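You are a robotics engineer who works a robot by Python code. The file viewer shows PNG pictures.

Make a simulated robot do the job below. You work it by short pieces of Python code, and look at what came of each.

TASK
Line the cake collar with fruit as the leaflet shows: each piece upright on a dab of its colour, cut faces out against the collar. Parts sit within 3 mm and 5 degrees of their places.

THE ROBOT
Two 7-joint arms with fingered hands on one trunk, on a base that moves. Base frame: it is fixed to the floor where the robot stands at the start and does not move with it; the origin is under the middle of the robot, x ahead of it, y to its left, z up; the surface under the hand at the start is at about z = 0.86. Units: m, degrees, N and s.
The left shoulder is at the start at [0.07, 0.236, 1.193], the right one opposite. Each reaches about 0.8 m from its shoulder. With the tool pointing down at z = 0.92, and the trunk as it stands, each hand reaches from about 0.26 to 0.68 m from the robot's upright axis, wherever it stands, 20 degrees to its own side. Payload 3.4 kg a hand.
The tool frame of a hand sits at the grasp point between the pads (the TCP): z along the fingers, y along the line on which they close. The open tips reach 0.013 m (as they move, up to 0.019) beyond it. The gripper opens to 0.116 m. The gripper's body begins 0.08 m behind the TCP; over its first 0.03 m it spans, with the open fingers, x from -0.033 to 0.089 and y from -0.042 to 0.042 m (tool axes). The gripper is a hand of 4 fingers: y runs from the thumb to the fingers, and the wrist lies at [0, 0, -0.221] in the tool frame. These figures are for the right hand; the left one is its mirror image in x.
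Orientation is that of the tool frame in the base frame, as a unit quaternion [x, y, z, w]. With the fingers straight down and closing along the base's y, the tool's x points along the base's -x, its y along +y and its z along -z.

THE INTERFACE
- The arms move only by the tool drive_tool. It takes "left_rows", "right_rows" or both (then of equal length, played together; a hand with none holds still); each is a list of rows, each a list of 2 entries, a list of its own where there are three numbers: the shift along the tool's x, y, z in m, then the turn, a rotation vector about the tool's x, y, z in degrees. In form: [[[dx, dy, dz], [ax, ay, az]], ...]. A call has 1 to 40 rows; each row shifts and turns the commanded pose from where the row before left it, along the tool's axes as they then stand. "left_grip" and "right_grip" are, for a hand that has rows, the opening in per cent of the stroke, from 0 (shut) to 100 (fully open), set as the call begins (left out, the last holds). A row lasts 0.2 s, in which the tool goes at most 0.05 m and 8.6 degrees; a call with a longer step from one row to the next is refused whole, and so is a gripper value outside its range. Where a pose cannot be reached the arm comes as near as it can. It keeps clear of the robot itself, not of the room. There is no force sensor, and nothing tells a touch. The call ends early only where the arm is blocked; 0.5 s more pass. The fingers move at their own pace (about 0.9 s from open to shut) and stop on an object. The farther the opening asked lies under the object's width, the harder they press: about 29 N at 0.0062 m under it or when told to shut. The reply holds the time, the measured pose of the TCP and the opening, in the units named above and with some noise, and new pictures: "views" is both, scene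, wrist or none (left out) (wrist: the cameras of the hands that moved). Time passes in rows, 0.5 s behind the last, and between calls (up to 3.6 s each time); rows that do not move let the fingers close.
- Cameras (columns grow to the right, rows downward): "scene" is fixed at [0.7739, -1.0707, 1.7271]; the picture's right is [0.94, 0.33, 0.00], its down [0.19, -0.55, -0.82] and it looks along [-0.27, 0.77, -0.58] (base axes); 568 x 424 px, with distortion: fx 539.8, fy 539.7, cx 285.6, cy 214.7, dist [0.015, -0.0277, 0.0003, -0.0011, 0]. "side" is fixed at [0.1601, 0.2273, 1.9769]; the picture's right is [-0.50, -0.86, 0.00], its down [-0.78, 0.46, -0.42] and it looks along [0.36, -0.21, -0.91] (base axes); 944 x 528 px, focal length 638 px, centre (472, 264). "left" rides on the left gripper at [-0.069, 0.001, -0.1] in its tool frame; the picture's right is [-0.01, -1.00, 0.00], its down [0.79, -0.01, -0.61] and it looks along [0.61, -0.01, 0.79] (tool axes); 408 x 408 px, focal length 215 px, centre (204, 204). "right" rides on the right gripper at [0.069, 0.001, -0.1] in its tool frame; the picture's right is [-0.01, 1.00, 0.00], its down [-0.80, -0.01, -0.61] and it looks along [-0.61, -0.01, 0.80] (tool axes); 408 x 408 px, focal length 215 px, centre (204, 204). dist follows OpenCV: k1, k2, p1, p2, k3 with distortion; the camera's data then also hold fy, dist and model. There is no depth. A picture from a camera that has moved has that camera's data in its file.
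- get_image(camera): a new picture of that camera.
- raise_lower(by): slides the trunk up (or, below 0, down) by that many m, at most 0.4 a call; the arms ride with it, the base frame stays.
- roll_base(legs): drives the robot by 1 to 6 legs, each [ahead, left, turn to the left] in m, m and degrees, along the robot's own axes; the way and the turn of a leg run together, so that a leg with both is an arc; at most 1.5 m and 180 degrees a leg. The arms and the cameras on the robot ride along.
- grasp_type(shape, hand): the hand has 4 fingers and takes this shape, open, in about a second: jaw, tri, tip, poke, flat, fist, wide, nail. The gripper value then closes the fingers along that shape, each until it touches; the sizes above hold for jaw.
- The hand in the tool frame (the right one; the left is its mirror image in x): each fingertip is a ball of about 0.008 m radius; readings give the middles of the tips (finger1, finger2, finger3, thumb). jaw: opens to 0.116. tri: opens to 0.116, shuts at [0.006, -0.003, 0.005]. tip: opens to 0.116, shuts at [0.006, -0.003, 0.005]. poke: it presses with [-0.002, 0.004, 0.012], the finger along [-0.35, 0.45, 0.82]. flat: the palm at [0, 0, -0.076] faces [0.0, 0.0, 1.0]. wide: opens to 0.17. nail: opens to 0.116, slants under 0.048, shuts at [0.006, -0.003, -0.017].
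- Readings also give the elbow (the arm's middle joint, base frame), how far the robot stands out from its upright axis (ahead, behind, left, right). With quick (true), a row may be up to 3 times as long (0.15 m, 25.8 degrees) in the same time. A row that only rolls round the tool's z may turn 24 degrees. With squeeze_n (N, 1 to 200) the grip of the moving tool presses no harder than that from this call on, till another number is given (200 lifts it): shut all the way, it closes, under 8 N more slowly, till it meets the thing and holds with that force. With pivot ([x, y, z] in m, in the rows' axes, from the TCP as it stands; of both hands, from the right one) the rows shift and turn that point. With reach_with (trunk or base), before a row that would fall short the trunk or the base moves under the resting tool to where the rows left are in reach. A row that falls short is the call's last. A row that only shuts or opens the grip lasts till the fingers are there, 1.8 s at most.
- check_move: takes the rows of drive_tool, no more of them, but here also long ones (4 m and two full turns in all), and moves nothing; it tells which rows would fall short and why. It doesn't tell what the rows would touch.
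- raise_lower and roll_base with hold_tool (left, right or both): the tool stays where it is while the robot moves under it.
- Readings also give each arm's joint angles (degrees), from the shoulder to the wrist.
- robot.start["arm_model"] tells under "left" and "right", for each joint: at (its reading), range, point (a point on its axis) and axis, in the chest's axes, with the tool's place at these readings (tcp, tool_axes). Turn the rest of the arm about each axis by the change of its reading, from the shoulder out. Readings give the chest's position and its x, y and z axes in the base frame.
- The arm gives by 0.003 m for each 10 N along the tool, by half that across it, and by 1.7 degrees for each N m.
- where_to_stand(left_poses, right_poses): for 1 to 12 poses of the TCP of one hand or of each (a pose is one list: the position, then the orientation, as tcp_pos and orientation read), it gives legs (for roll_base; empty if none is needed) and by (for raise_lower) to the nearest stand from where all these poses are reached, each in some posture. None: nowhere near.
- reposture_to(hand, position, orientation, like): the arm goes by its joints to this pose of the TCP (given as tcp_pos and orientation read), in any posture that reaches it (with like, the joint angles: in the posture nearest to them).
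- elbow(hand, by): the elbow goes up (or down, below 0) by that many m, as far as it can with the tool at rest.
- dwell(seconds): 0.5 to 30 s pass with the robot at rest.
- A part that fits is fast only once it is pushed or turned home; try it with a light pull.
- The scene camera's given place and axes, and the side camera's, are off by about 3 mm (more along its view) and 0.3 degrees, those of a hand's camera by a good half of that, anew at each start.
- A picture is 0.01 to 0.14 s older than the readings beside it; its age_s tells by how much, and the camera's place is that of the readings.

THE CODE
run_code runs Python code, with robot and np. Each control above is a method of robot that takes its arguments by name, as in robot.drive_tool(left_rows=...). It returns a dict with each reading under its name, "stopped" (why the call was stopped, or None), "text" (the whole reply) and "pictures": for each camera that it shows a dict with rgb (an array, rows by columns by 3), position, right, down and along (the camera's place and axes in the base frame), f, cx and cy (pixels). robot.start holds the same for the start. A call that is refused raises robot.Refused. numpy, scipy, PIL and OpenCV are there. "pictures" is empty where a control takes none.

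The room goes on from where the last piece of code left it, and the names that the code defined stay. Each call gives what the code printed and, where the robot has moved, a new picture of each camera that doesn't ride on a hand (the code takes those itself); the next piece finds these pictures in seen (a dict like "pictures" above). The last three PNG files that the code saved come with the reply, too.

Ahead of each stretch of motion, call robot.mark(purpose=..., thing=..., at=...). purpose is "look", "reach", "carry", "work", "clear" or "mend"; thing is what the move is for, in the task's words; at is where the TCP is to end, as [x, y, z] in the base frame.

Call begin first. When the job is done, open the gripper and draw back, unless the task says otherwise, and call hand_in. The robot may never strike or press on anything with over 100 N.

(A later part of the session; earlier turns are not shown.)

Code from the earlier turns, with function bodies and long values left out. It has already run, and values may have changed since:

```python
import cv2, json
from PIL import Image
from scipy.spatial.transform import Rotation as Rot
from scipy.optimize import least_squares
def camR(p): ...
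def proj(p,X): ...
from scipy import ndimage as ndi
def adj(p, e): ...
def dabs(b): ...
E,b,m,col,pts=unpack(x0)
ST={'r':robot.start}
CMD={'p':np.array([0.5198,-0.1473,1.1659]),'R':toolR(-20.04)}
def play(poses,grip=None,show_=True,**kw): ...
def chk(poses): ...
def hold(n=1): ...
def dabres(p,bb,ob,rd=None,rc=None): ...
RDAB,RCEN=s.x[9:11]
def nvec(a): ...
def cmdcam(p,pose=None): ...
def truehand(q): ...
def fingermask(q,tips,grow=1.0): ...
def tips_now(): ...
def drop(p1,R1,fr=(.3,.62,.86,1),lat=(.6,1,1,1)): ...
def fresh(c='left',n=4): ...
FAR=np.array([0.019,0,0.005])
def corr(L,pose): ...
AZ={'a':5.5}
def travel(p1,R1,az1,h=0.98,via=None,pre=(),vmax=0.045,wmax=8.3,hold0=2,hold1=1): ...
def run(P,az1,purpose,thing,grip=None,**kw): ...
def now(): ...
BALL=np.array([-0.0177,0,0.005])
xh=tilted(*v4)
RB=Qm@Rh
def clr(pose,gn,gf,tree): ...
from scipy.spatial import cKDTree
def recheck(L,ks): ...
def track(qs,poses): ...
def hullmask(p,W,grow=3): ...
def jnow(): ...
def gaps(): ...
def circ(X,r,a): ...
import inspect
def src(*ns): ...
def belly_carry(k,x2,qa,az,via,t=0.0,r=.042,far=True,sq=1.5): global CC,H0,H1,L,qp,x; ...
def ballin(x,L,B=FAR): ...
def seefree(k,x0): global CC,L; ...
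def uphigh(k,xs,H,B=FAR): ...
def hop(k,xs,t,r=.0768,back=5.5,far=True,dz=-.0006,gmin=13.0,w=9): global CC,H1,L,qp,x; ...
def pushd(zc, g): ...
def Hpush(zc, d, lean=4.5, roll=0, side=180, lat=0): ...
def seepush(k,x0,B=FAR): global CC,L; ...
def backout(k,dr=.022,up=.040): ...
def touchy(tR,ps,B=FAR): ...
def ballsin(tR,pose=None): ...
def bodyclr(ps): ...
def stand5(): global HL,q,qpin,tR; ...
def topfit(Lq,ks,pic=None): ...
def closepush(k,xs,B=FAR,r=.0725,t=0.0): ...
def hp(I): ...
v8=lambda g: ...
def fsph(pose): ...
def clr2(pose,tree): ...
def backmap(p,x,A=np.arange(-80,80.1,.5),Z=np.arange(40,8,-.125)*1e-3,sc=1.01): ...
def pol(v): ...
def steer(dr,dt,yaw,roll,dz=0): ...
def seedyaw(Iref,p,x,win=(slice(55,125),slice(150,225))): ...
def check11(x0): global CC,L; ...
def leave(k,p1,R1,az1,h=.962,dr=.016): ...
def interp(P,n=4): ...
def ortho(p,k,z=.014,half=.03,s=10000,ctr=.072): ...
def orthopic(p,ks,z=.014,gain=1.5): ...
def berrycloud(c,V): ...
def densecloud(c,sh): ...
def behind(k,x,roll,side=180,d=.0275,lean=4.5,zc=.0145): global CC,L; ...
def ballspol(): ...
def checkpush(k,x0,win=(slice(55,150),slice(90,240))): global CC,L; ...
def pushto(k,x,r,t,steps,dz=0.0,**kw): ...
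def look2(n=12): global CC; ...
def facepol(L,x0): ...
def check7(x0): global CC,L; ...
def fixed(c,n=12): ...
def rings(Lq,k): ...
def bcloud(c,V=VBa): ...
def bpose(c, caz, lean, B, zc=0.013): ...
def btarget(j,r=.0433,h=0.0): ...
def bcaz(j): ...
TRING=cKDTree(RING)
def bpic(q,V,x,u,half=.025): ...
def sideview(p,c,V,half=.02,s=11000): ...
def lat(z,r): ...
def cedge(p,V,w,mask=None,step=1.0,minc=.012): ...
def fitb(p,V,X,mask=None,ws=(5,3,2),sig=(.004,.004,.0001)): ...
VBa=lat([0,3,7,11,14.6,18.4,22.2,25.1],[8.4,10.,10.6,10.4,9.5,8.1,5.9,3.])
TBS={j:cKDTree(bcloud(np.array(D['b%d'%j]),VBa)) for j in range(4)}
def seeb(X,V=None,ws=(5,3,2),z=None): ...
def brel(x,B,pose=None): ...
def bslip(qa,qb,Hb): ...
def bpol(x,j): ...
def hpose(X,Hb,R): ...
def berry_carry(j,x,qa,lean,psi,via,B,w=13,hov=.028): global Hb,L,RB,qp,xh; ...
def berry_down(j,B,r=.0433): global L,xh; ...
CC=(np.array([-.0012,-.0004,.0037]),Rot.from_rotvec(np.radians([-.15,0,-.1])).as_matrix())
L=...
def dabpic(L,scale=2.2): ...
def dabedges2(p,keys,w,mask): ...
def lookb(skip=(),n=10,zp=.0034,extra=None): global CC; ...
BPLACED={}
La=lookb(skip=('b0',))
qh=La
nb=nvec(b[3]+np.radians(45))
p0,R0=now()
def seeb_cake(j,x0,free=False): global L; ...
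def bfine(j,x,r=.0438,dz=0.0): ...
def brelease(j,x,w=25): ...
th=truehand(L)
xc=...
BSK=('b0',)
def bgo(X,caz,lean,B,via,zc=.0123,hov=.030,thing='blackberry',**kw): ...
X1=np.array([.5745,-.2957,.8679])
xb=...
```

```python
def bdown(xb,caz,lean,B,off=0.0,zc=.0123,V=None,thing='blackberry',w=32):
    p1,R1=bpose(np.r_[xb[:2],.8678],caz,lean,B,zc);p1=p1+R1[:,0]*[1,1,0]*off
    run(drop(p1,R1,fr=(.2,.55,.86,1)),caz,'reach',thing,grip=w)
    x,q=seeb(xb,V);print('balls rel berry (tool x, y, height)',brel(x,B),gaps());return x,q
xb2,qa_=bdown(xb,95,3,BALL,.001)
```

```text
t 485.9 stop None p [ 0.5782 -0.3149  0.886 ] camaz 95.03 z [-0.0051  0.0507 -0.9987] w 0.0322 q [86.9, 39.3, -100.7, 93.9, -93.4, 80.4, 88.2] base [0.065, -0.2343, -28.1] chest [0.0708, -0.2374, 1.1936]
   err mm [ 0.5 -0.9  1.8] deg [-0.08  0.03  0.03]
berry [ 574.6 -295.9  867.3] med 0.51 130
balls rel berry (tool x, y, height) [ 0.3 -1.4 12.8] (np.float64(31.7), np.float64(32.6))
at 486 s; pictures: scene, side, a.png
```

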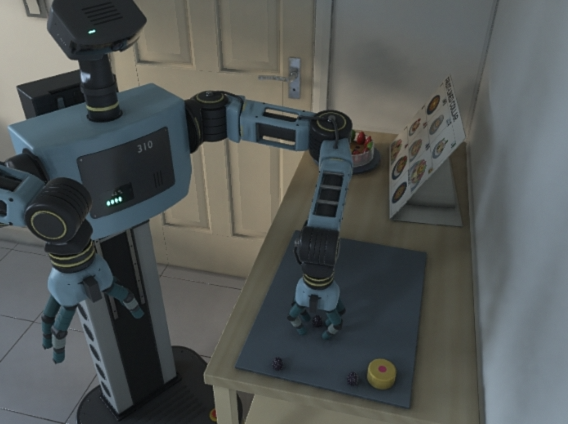

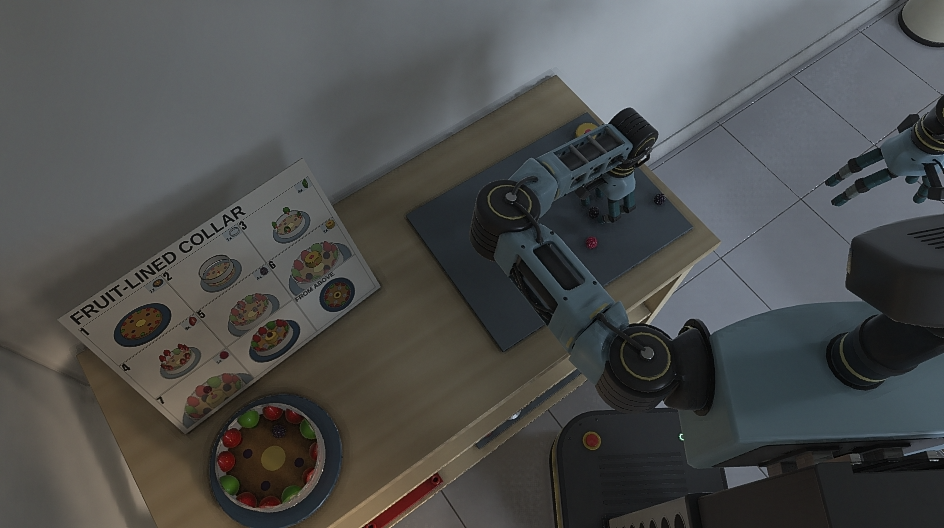

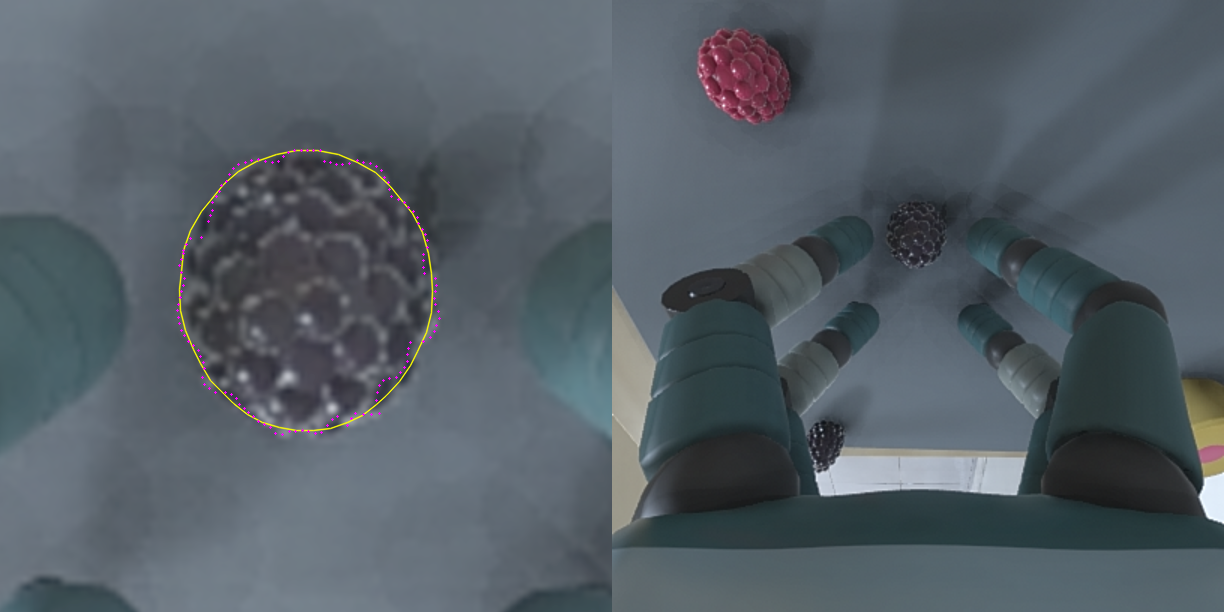

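```python
s_=inspect.getsource(berry_carry).replace("Hb=R0.T@(x-p0);bslip(qa,qp,Hb)","Hb=R0.T@(x-p0);bslip(qa,qp,Hb);T=np.array(tips_now());Hb[1]=(T[[1,2],1] if B is FAR else T[[0,3],1]).mean()").replace("sig=(.0015,.0015,.0012)","sig=(.0006,.0006,.0003)").replace("L=lookb(skip=BSK,n=6)","L=lookb(skip=BSK,n=6,zp=.003,extra=lambda th:VBa+th[0]+th[1]@Hb)")
exec(s_)
def berry_down(j,B,r=.0436):
    global L,xh,CC
    CC=(np.r_[CC[0][:2],.0034],CC[1]);p1,R1=hpose(btarget(j,r,h=0),Hb,RB)
    ps=(p1+CC[0],R1);print('clear',clr(ps,*gaps(),TRING),clr(ps,25,25,TRING).min(),[float(clr(ps,25,25,TBS[o]).min()) for o in BPLACED])
    run(drop(p1,R1,fr=(.3,.66,.9,1),lat=(.7,1,1,1)),AZ['a'],'carry','blackberry')
    L=lookb(skip=BSK+('b%d'%j,),n=8,extra=lambda th:VBa+th[0]+th[1]@Hb);th=truehand(L);x0=th[0]+th[1]@Hb;m=fingermask(L,tips_now(),1);xh,r_,u=fitb(L,VBa,x0,m,ws=(3,2),sig=(.001,.001,.0002))
    print(bpol(x0,j),'->',bpol(xh,j),'med %.2f'%r_,len(u),gaps(),'open clear',clr(th,25,25,TRING))
    Image.fromarray(np.hstack([bpic(L,VBa,xh,u),cv2.resize(dabpic(L),(612,612))])).save('b.png')
CC=(np.array([-.0016,-.0004,.0032]),CC[1])
if berry_carry(2,xb2,qa_,3,1.5,[(.55,.03,.962)],BALL): berry_down(2,BALL)
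```

```text
pinch (np.float64(17.9), np.float64(11.1))
slip px [0.17 0.  ] ncc 0.76
slip px [-0.17  0.  ] ncc 0.88
lifted (np.float64(17.2), np.float64(10.8))
t 493.2 stop None p [0.4395 0.4486 0.929 ] camaz 142.19 z [-0.0396  0.0326 -0.9987] w 0.0172 q [100.2, 123.6, -97.9, 52.3, -97.8, 87.5, 9.4] base [0.065, -0.2343, -28.1] chest [0.068, -0.2353, 1.1966]
   err mm [-0.2 -0.3 -0.8] deg [ 0.03 -0.1   0.24]
corr [-1.8 -1.6  2.3] [-0.22  0.15 -0.2 ] rms 0.16 {'c': 32, 'b2': 19}
b2 r 42.7 t 1.1 h 27.1 -> b2 r 43.1 t 0.8 h 27.1 med 0.29 84 (np.float64(17.2), np.float64(10.8))
slip px [0.67 0.17] ncc 0.37
clear [ 5.2  4.  27.5 23.4] 1.4 [34.5]
t 494.4 stop None p [0.441  0.4501 0.9032] camaz 142.04 z [-0.044   0.032  -0.9985] w 0.0173 q [103.5, 122.4, -104.2, 49.3, -96.7, 83.7, 8.4] base [0.065, -0.2343, -28.1] chest [0.069, -0.2354, 1.1972]
   err mm [1.2 0.2 1.6] deg [-0.01  0.15  0.1 ]
corr [-1.3 -1.5  2.7] [-0.25  0.19 -0.13] rms 0.18 {'c': 38, 'b1': 8, 'b3': 14}
b2 r 43.3 t -0.4 h -0.7 -> b2 r 41.4 t -0.6 h -0.7 med 0.44 72 (np.float64(17.3), np.float64(10.8)) open clear [ 2.8  0.7 23.  17.8]
at 494 s; pictures: scene, side, a.png, b.png
```

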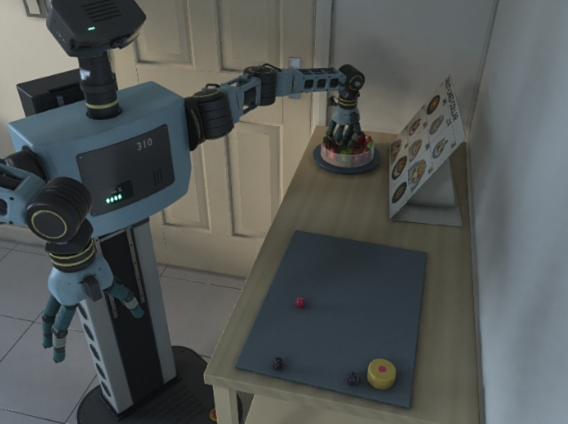

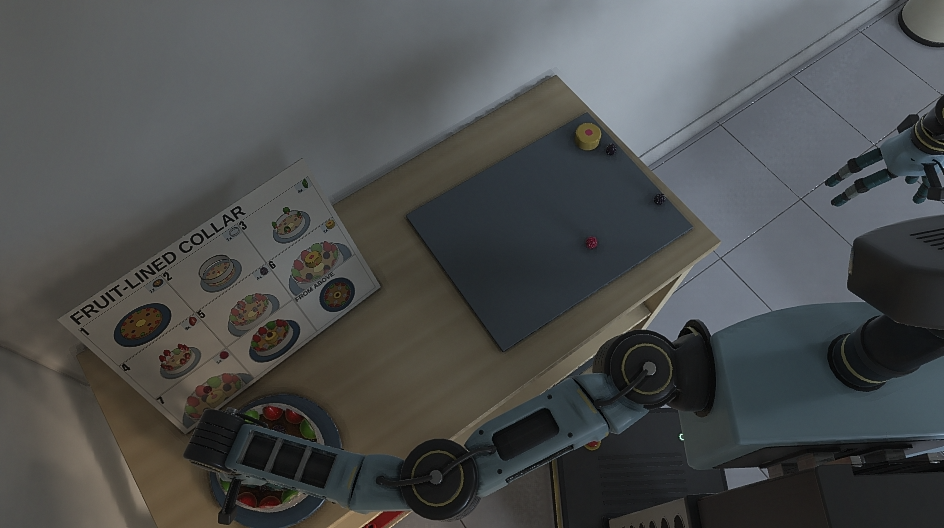

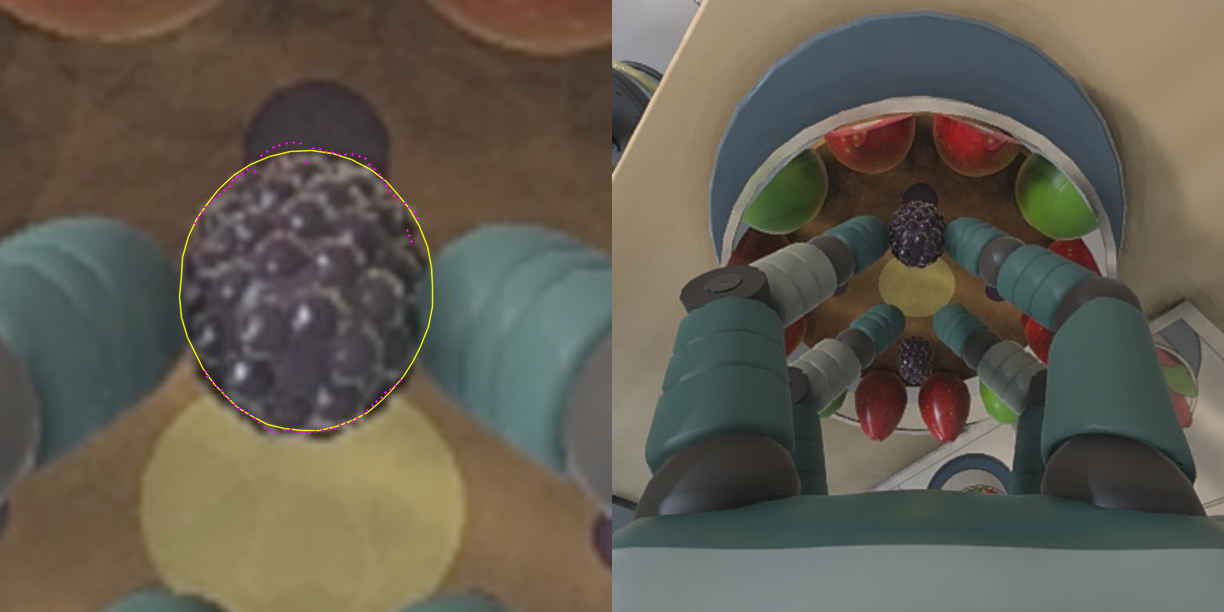

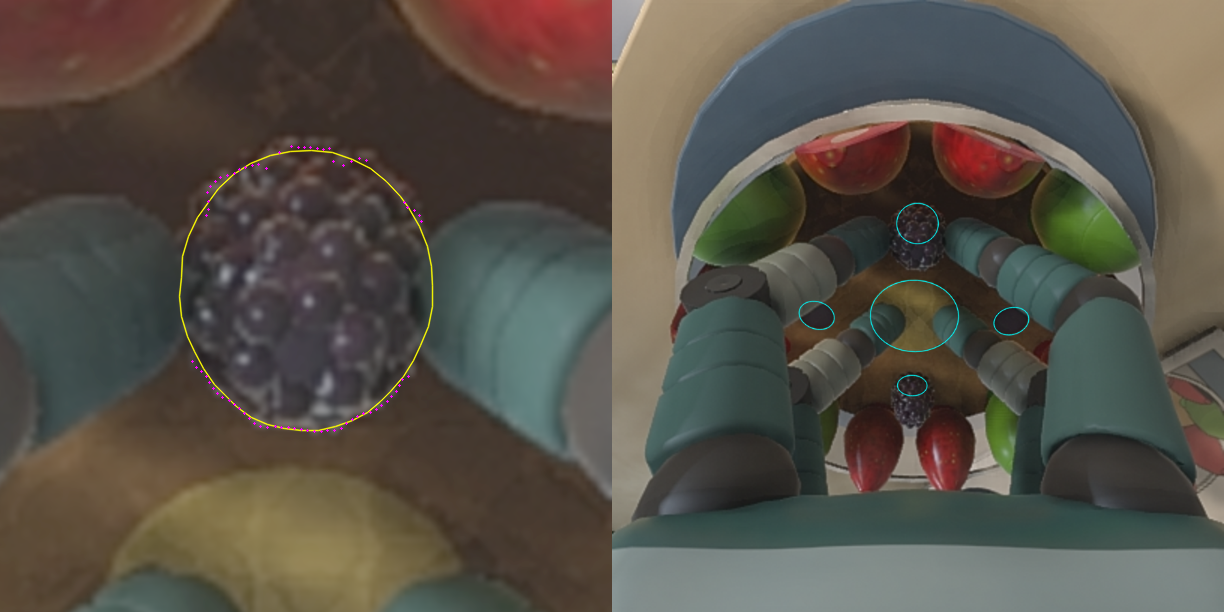

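```python
nb=nvec(b[3]+np.radians(225));xc=xh+nb*.0009;xc[2]=b[2]
xc=bfine(2,xc,r=.0436,dz=.0003);print(clr(truehand(L),24,24,TRING))
xc=brelease(2,xc,w=24.5);recheck(L,[6,7,8,9])
```

```text
fine [-1.4  0.4  0.3]
corr [-0.2 -1.8  2.3] [-0.24  0.22 -0.11] rms 0.17 {'c': 37, 'b1': 8, 'b3': 14}
b2 r 41.3 t -0.0 h -0.0 med 0.53 78 (np.float64(17.3), np.float64(10.8))
[ 2.9  0.9 23.1 18. ]
corr [-0.9 -1.3  2.2] [-0.21  0.25 -0.1 ] rms 0.15 {'c': 49, 'b1': 10, 'b3': 10}
b2 r 42.2 t -0.2 h 0.0 med 0.67 108 (np.float64(25.7), np.float64(23.6))
  check K o6 r 77.8 t 1.0 h 0.0 dyaw 1.4 tilt out 0.0 side 0.0 rms 0.22 n 106
  check S o7 r 76.6 t -0.1 h 0.0 dyaw 3.5 tilt out -0.0 side -0.0 rms 0.30 n 137
  check S o8 r 76.2 t -0.5 h 0.0 dyaw -4.5 tilt out -0.0 side 0.0 rms 0.41 n 135
  check K o9 r 76.2 t -0.5 h 0.0 dyaw -0.6 tilt out 0.0 side -0.0 rms 0.23 n 107
at 496 s; pictures: scene, side, a.png
```

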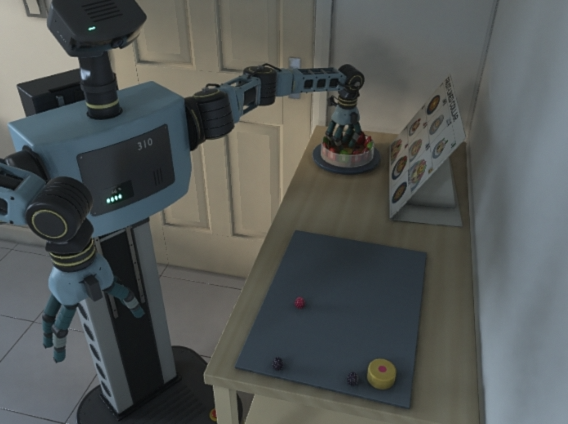

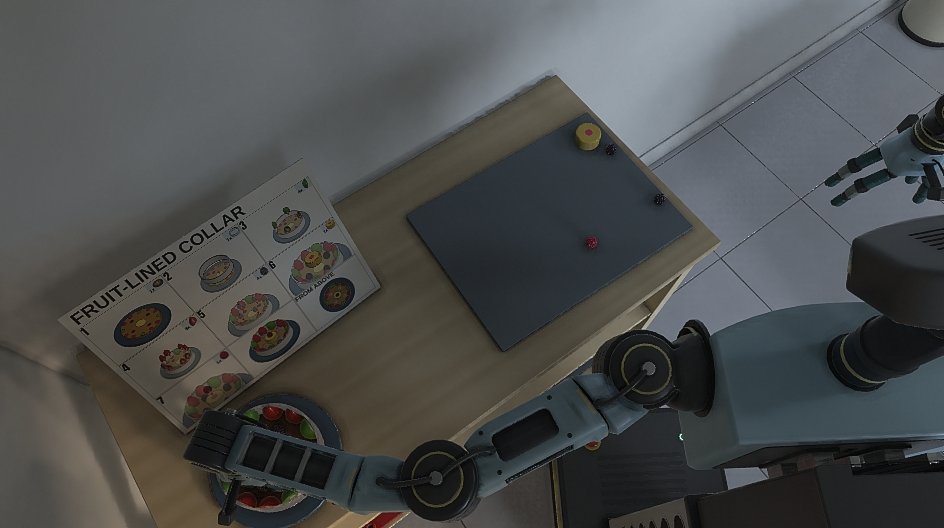

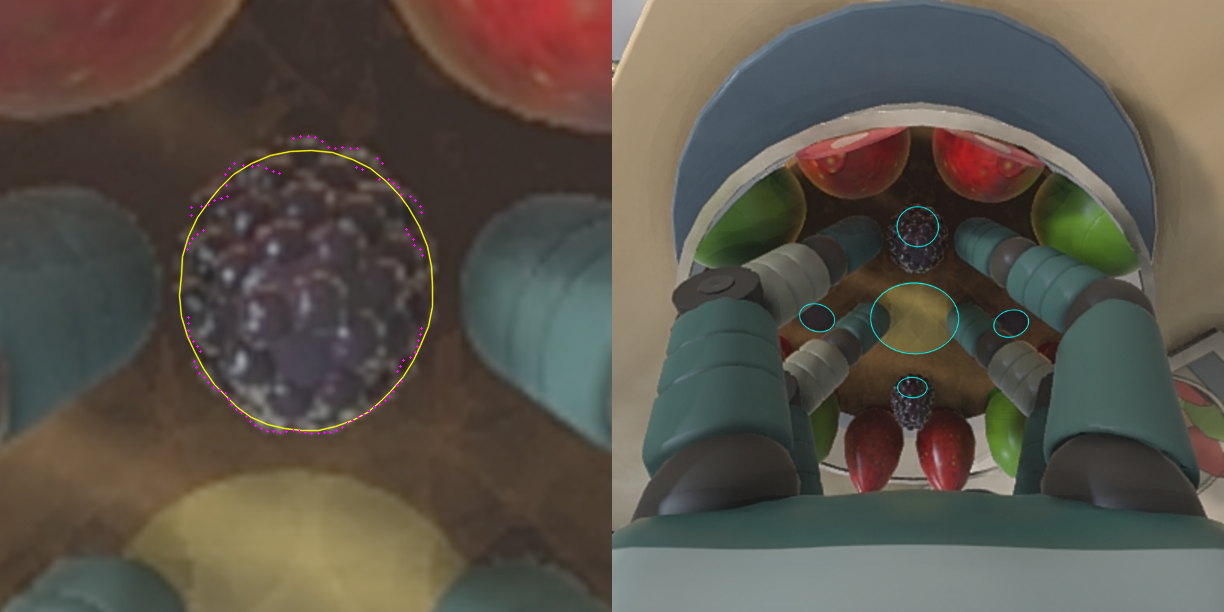

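```python
BPLACED[2]=xc+nb*.0003;BSK=('b0','b2');TBS[2]=cKDTree(bcloud(BPLACED[2],VBa))
X2=np.r_[pts['B2'][:2],.8679]
if bgo(X2,30,-3,BALL,[(.555,.03,.962)]): xb,q=seeb(X2,ws=(7,4,2));qPine2=q
```

```text
25 every row is in reach J4max 123.0 [ 83.   6. -96.  33. -85.  81.  -5.] clear 9.4
t 502.8 stop None p [ 0.6624 -0.4235  0.9184] camaz 29.91 z [-0.0466 -0.0269 -0.9986] w 0.0243 q [86.2, 9.8, -96.4, 40.6, -84.0, 82.5, -1.6] base [0.065, -0.2343, -28.1] chest [0.0697, -0.238, 1.1993]
   err mm [-1.2 -1.   2.3] deg [-0.05  0.07 -0.09]
berry [ 680.1 -413.8  867.2] med 0.52 112
at 503 s; pictures: scene, side, a.png
```

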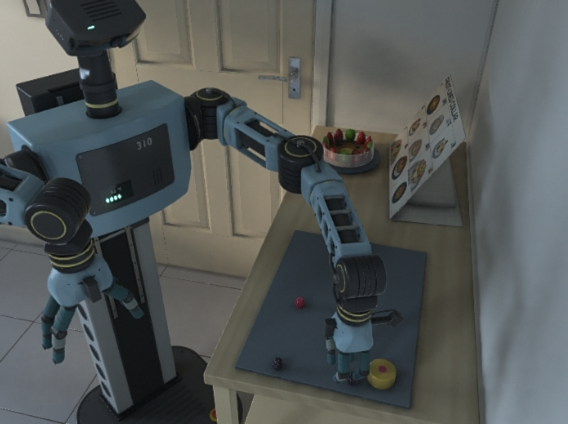

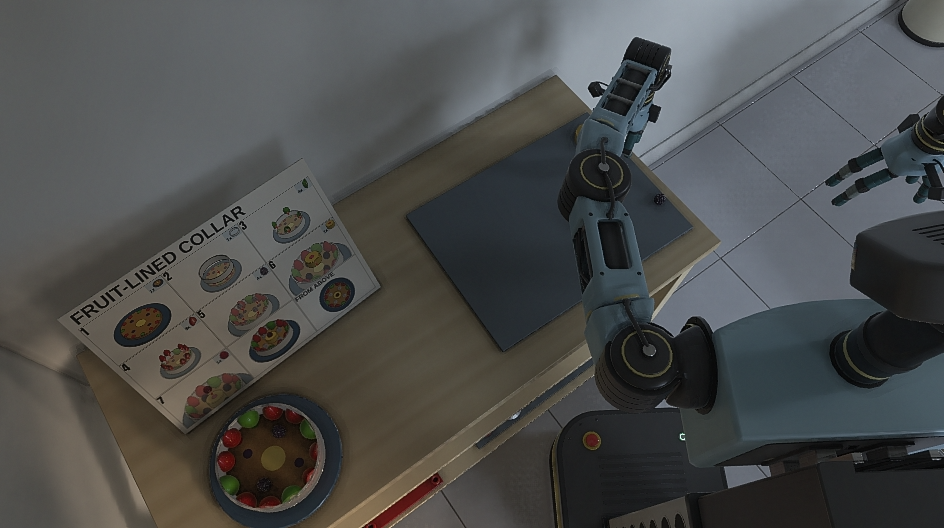

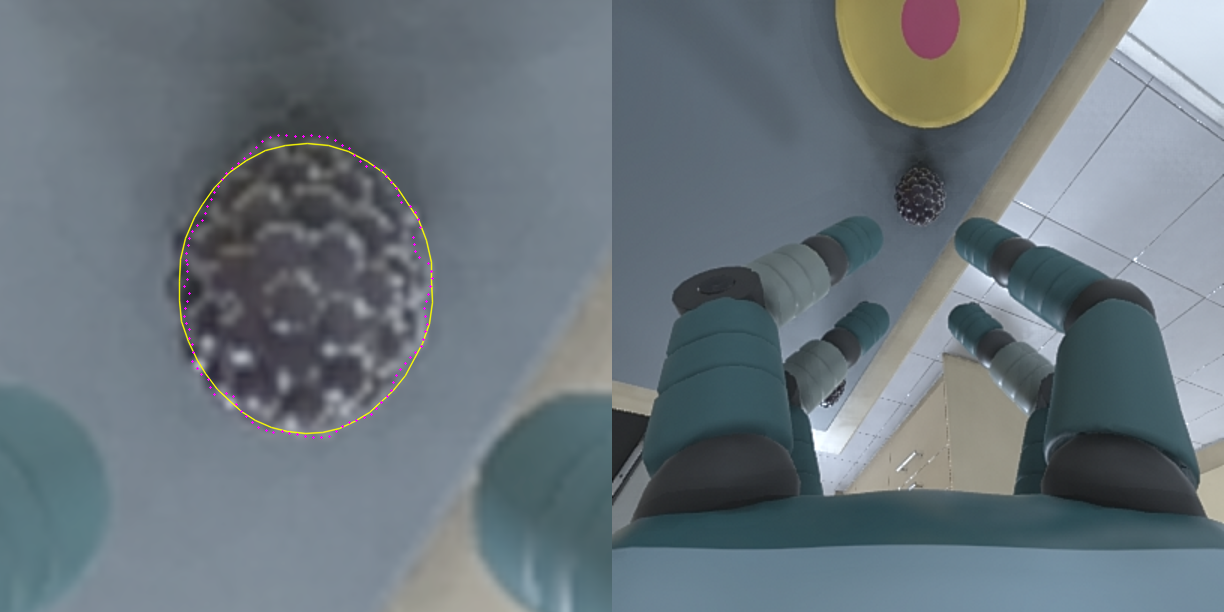

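```python
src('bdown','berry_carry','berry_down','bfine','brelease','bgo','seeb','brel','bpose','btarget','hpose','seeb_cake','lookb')
print(now())
```

```text
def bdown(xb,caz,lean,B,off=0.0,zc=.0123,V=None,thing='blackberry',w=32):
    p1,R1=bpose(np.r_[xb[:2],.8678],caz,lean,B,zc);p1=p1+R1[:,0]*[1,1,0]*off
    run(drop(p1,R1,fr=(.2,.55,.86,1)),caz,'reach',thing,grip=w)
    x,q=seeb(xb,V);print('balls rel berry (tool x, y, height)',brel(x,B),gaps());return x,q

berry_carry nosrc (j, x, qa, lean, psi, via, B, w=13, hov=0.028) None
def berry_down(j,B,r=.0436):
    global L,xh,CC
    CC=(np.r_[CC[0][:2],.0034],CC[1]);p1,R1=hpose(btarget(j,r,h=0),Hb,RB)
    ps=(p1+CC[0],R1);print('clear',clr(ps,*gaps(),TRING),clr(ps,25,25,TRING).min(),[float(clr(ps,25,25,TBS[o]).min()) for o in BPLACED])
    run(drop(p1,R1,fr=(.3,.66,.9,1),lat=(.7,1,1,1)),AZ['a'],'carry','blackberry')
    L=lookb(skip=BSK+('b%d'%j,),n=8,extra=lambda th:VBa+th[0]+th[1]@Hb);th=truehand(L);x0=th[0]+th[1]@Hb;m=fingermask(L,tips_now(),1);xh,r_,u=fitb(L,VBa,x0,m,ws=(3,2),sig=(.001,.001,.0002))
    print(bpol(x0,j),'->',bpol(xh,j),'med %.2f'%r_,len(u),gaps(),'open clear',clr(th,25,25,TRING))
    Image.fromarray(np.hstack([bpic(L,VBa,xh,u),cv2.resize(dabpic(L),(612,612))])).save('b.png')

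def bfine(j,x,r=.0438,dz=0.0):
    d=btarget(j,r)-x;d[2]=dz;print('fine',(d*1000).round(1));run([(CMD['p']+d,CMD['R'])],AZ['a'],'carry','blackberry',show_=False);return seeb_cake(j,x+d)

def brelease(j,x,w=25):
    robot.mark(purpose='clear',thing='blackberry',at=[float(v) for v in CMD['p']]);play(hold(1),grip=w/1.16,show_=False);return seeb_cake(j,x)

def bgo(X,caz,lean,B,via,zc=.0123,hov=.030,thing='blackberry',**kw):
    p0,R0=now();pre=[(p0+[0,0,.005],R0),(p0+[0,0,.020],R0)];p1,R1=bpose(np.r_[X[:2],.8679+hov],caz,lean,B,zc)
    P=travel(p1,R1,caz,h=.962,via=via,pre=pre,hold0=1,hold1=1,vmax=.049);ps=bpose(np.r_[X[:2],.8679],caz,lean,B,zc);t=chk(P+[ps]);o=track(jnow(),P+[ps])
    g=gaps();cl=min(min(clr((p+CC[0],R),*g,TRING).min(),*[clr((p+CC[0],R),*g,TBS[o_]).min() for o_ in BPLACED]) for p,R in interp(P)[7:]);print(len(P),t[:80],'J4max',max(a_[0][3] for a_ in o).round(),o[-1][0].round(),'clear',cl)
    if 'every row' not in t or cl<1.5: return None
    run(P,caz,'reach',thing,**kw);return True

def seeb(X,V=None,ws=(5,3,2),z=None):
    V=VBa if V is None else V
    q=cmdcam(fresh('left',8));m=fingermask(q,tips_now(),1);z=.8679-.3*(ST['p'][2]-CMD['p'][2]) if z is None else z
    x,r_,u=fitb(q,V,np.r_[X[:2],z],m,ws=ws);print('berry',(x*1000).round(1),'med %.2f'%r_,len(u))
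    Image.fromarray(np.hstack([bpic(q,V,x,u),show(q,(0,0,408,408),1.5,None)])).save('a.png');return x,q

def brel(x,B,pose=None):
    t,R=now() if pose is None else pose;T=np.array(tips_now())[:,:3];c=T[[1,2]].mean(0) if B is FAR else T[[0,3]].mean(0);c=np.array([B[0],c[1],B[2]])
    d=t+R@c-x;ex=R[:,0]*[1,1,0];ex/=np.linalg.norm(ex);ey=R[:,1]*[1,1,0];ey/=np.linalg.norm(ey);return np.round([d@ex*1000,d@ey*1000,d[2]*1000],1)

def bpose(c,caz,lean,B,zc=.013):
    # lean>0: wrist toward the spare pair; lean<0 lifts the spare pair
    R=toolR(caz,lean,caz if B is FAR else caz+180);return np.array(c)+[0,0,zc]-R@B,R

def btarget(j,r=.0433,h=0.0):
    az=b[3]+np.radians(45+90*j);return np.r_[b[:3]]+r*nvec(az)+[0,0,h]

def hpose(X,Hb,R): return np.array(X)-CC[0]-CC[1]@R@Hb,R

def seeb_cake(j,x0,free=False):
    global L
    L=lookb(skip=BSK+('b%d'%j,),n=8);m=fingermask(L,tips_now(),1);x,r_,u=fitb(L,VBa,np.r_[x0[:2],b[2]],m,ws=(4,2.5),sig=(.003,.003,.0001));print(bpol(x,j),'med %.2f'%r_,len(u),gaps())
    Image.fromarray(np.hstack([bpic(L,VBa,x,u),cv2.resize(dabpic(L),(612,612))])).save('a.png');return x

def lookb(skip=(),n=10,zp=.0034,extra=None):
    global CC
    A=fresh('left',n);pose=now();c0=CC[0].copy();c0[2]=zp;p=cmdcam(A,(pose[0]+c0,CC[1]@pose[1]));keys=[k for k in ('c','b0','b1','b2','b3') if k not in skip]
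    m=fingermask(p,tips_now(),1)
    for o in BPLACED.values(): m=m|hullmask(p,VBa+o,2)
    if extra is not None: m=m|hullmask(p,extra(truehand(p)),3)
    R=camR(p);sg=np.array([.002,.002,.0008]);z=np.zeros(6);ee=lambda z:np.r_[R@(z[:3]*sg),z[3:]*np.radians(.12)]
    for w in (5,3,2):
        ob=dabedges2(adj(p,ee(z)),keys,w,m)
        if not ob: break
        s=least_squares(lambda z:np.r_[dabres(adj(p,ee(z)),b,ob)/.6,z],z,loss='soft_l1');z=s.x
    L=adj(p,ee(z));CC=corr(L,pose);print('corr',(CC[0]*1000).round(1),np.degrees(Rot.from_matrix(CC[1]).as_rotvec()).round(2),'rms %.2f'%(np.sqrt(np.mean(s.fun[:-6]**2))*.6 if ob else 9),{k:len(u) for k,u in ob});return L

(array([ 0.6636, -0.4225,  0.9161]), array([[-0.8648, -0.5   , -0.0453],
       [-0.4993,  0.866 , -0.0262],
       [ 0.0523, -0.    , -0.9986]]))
at 503 s; pictures: none, as the robot has not moved
```

```python
print(xb)
xb2,qa_=bdown(xb,30,-3,BALL,.001)
```

```text
[ 0.6801 -0.4138  0.8672]
t 504.1 stop None p [ 0.6653 -0.4233  0.8883] camaz 29.91 z [-0.0466 -0.0269 -0.9986] w 0.0321 q [83.8, 8.1, -96.8, 37.1, -84.5, 80.5, -3.2] base [0.065, -0.2343, -28.1] chest [0.0712, -0.2375, 1.1927]
   err mm [ 1.1 -0.3  2.3] deg [-0.05  0.07 -0.09]
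berry [ 680.  -413.7  867.2] med 0.53 130
balls rel berry (tool x, y, height) [ 1.   0.2 12.9] (np.float64(31.8), np.float64(31.4))
at 504 s; pictures: scene, side, a.png
```

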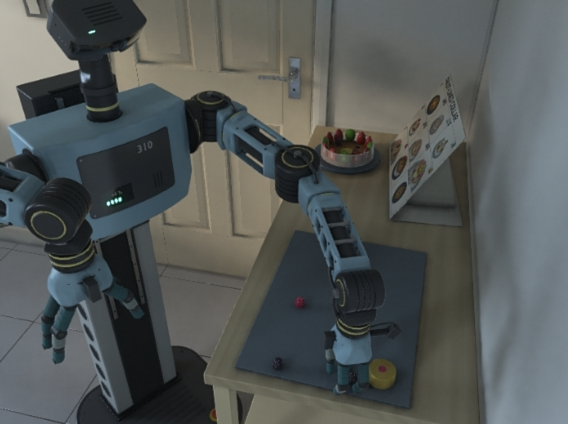

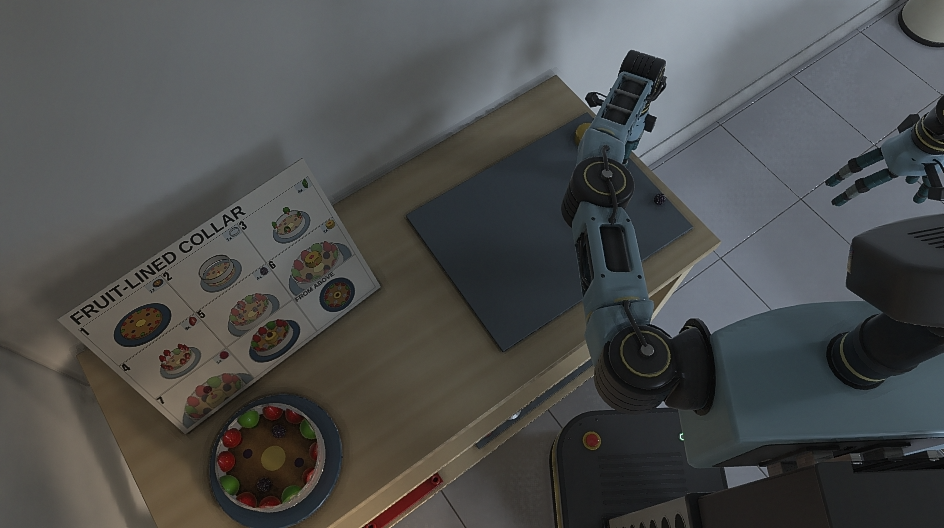

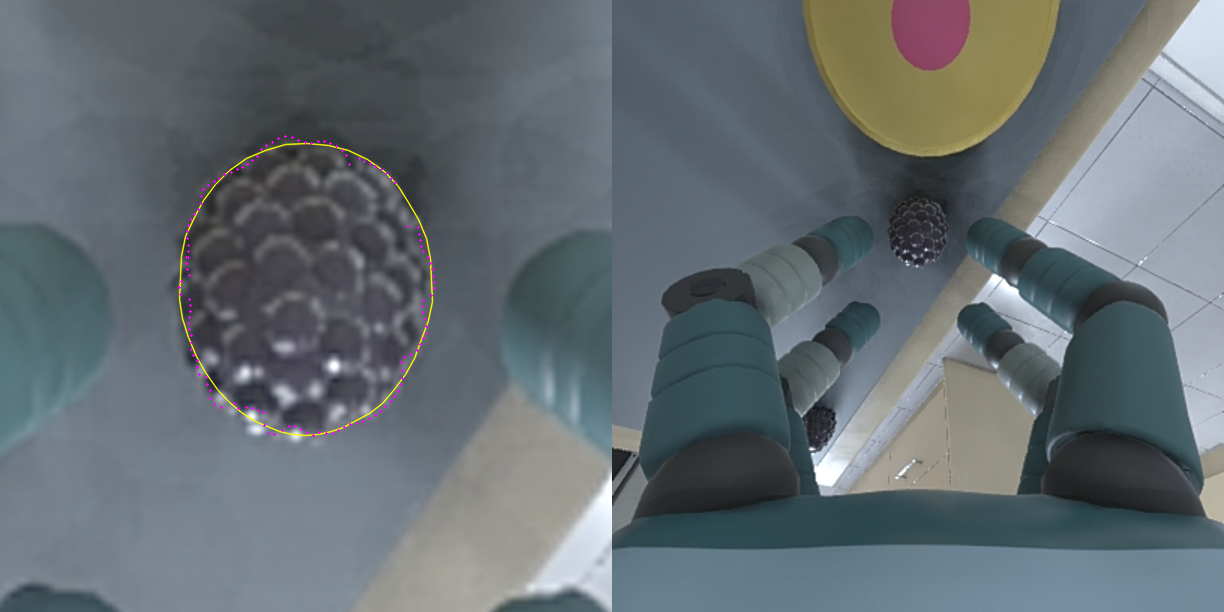

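```python
qPine3=qa_
ok=berry_carry(1,xb2,qa_,-3,0,[(.555,.03,.962)],BALL)
print(ok)
```

```text
pinch (np.float64(16.8), np.float64(12.5))
slip px [ 0.   -0.17] ncc 0.88
slip px [-1.   -0.33] ncc 0.81
lifted (np.float64(17.9), np.float64(11.4))
t 511.6 stop None p [0.4742 0.4549 0.9342] camaz 50.31 z [-0.0323 -0.0394 -0.9987] w 0.0159 q [97.7, 106.5, -103.0, 24.7, -85.9, 88.6, -93.3] base [0.0649, -0.2343, -28.1] chest [0.0694, -0.2335, 1.1912]
   err mm [0.8 3.1 1.2] deg [ 0.05 -0.07 -0.14]
corr [0.1 1.6 2.6] [-0.18  0.23 -0.11] rms 0.19 {'c': 33, 'b1': 19, 'b3': 27}
b1 r 46.2 t 1.0 h 28.4 -> b1 r 48.0 t 1.4 h 28.3 med 0.45 86 (np.float64(16.8), np.float64(11.4))
slip px [-0.67 -3.  ] ncc 0.72
True
at 512 s; pictures: scene, side, a.png
```

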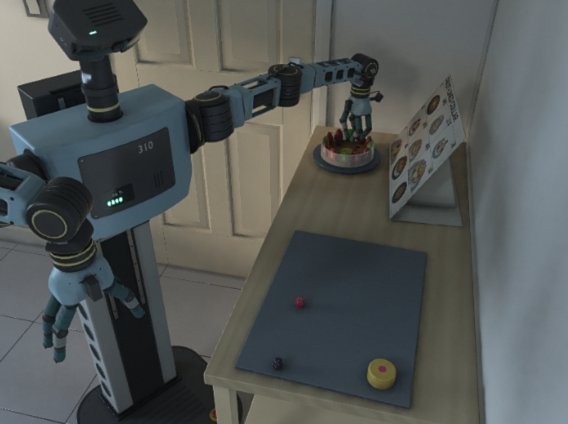

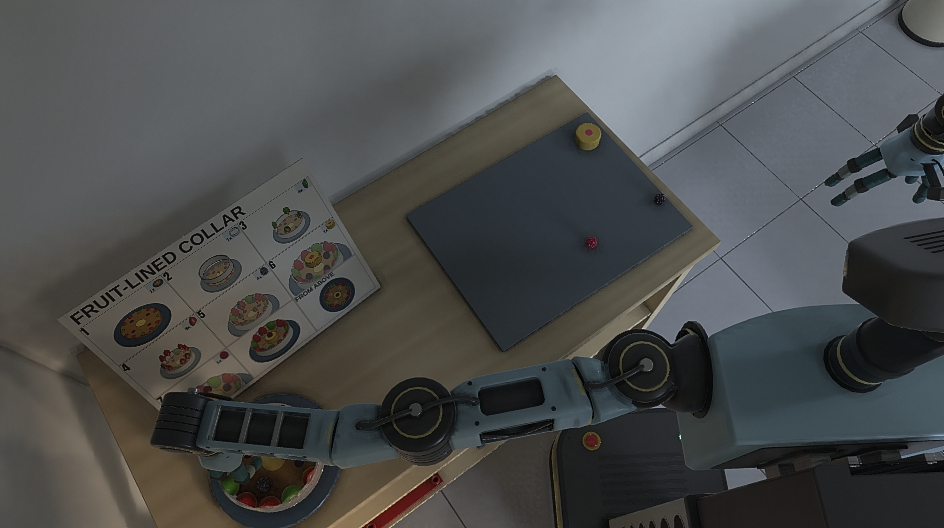

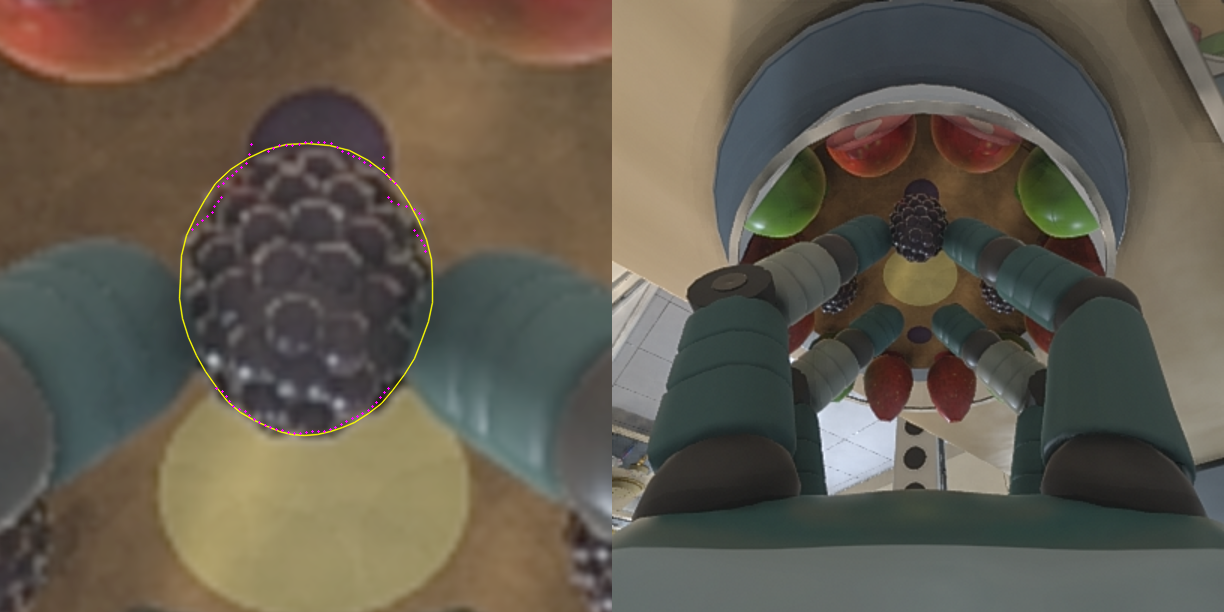

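```python
print(Hb, CC[0], CMD['p'], now()[0])
berry_down(1,BALL,r=.0436)
```

```text
[-0.0212  0.0006  0.0178] [0.0001 0.0016 0.0026] [0.4734 0.4518 0.933 ] [0.4734 0.4518 0.933 ]
clear [ 6.1  5.6 26.9 26.1] 2.8 [3.3, 3.8]
t 512.9 stop None p [0.4744 0.4485 0.9067] camaz 50.31 z [-0.0313 -0.0368 -0.9988] w 0.0165 q [102.5, 108.5, -111.3, 28.6, -83.6, 84.8, -91.4] base [0.065, -0.2343, -28.1] chest [0.0688, -0.2359, 1.1889]
   err mm [2.7 1.  2.9] deg [ 0.2  -0.12 -0.14]
corr [0.8 0.3 3.4] [-0.16  0.22 -0.13] rms 0.26 {'c': 40, 'b3': 40}
b1 r 43.0 t -1.3 h 0.0 -> b1 r 42.3 t -1.0 h 0.1 med 0.84 75 (np.float64(16.8), np.float64(11.4)) open clear [ 4.4  2.1 23.5 20.7]
at 513 s; pictures: scene, side, b.png
```

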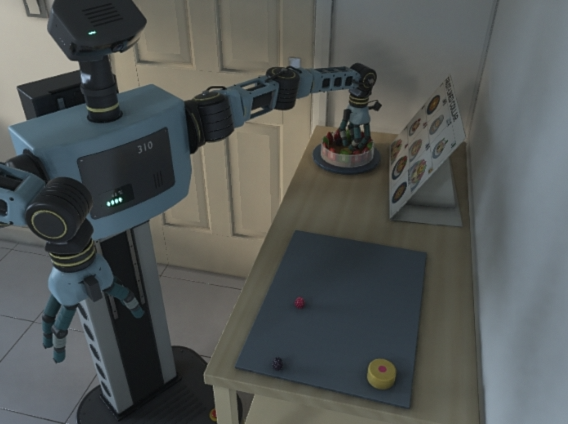

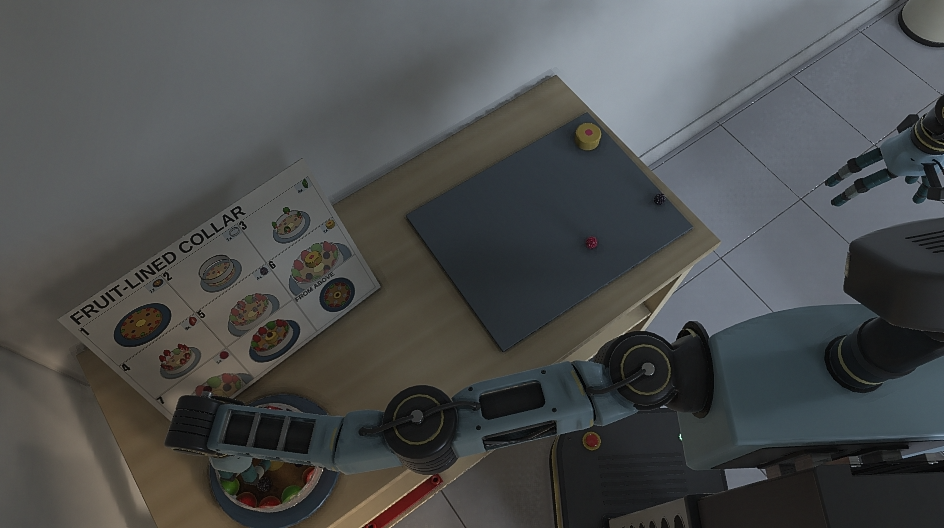

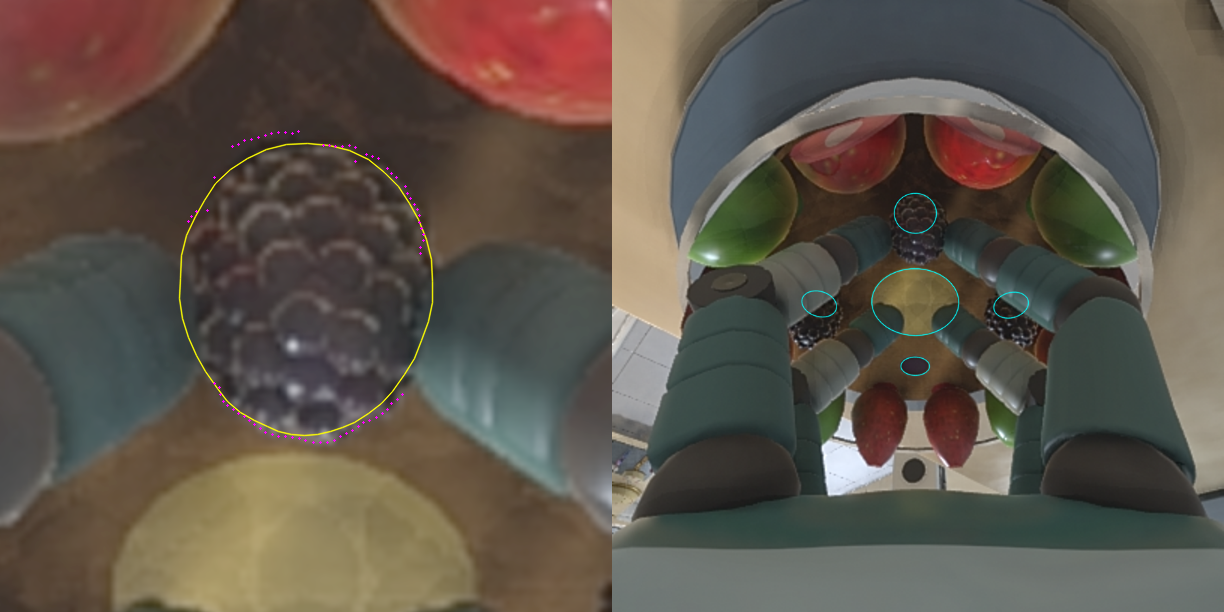

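```python
xh2=bfine(1,xh,r=.0441)
th=truehand(L);print(bpol(th[0]+th[1]@Hb,1),clr(th,24.5,24.5,TRING),[clr(th,24.5,24.5,TBS[o]).round(1) for o in BPLACED],ST['p'])
```

```text
fine [0.4 2.  0. ]
corr [ 0.4 -0.   3.3] [-0.15  0.21 -0.13] rms 0.26 {'c': 39, 'b3': 40}
b1 r 43.0 t -0.2 h 0.0 med 1.05 75 (np.float64(16.8), np.float64(11.4))
b1 r 44.4 t -0.3 h -0.1 [ 3.2  2.3 22.4 21.2] [array([56.7, 28. , 44.9,  3.5]), array([29. , 57.8,  4.4, 45.8])] [0.4726 0.4519 0.9068]
at 514 s; pictures: scene, side, a.png
```

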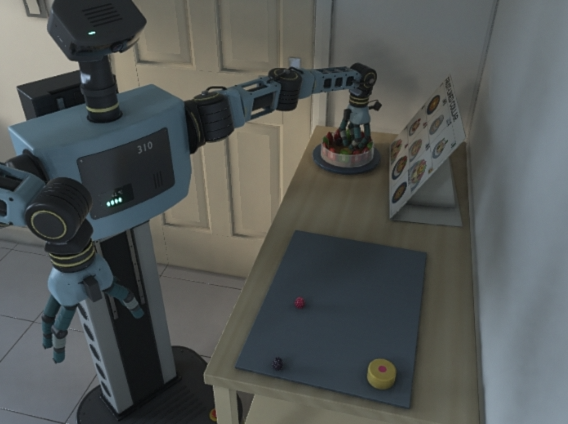

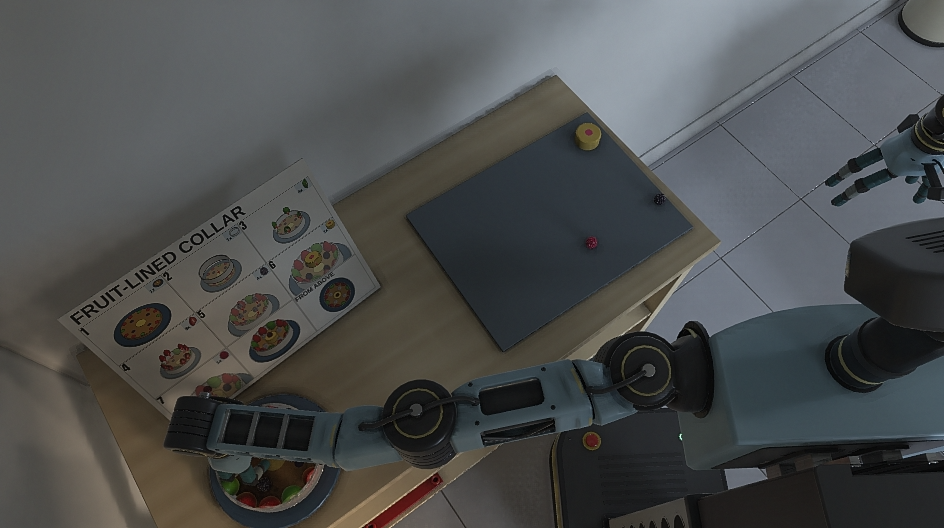

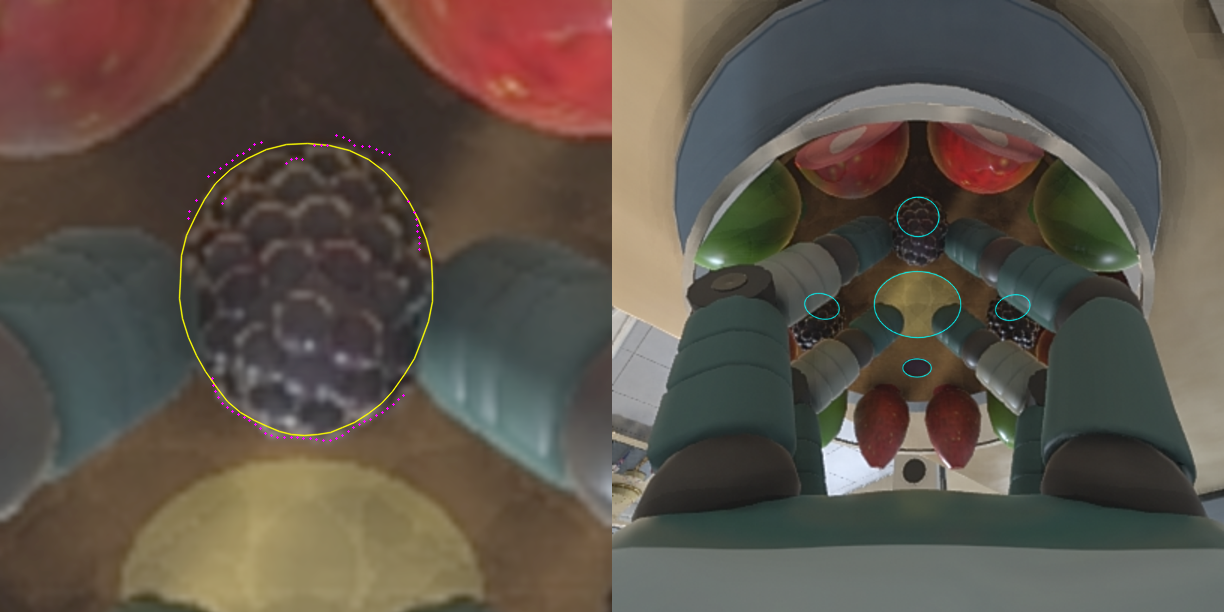

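```python
xc=brelease(1,xh2,w=24.5)
qb1=L
```

```text
corr [0.5 1.  2. ] [-0.09  0.17 -0.14] rms 0.22 {'c': 49, 'b3': 40}
b1 r 43.4 t -0.0 h 0.0 med 1.17 104 (np.float64(25.0), np.float64(25.1))
at 515 s; pictures: scene, side, a.png
```

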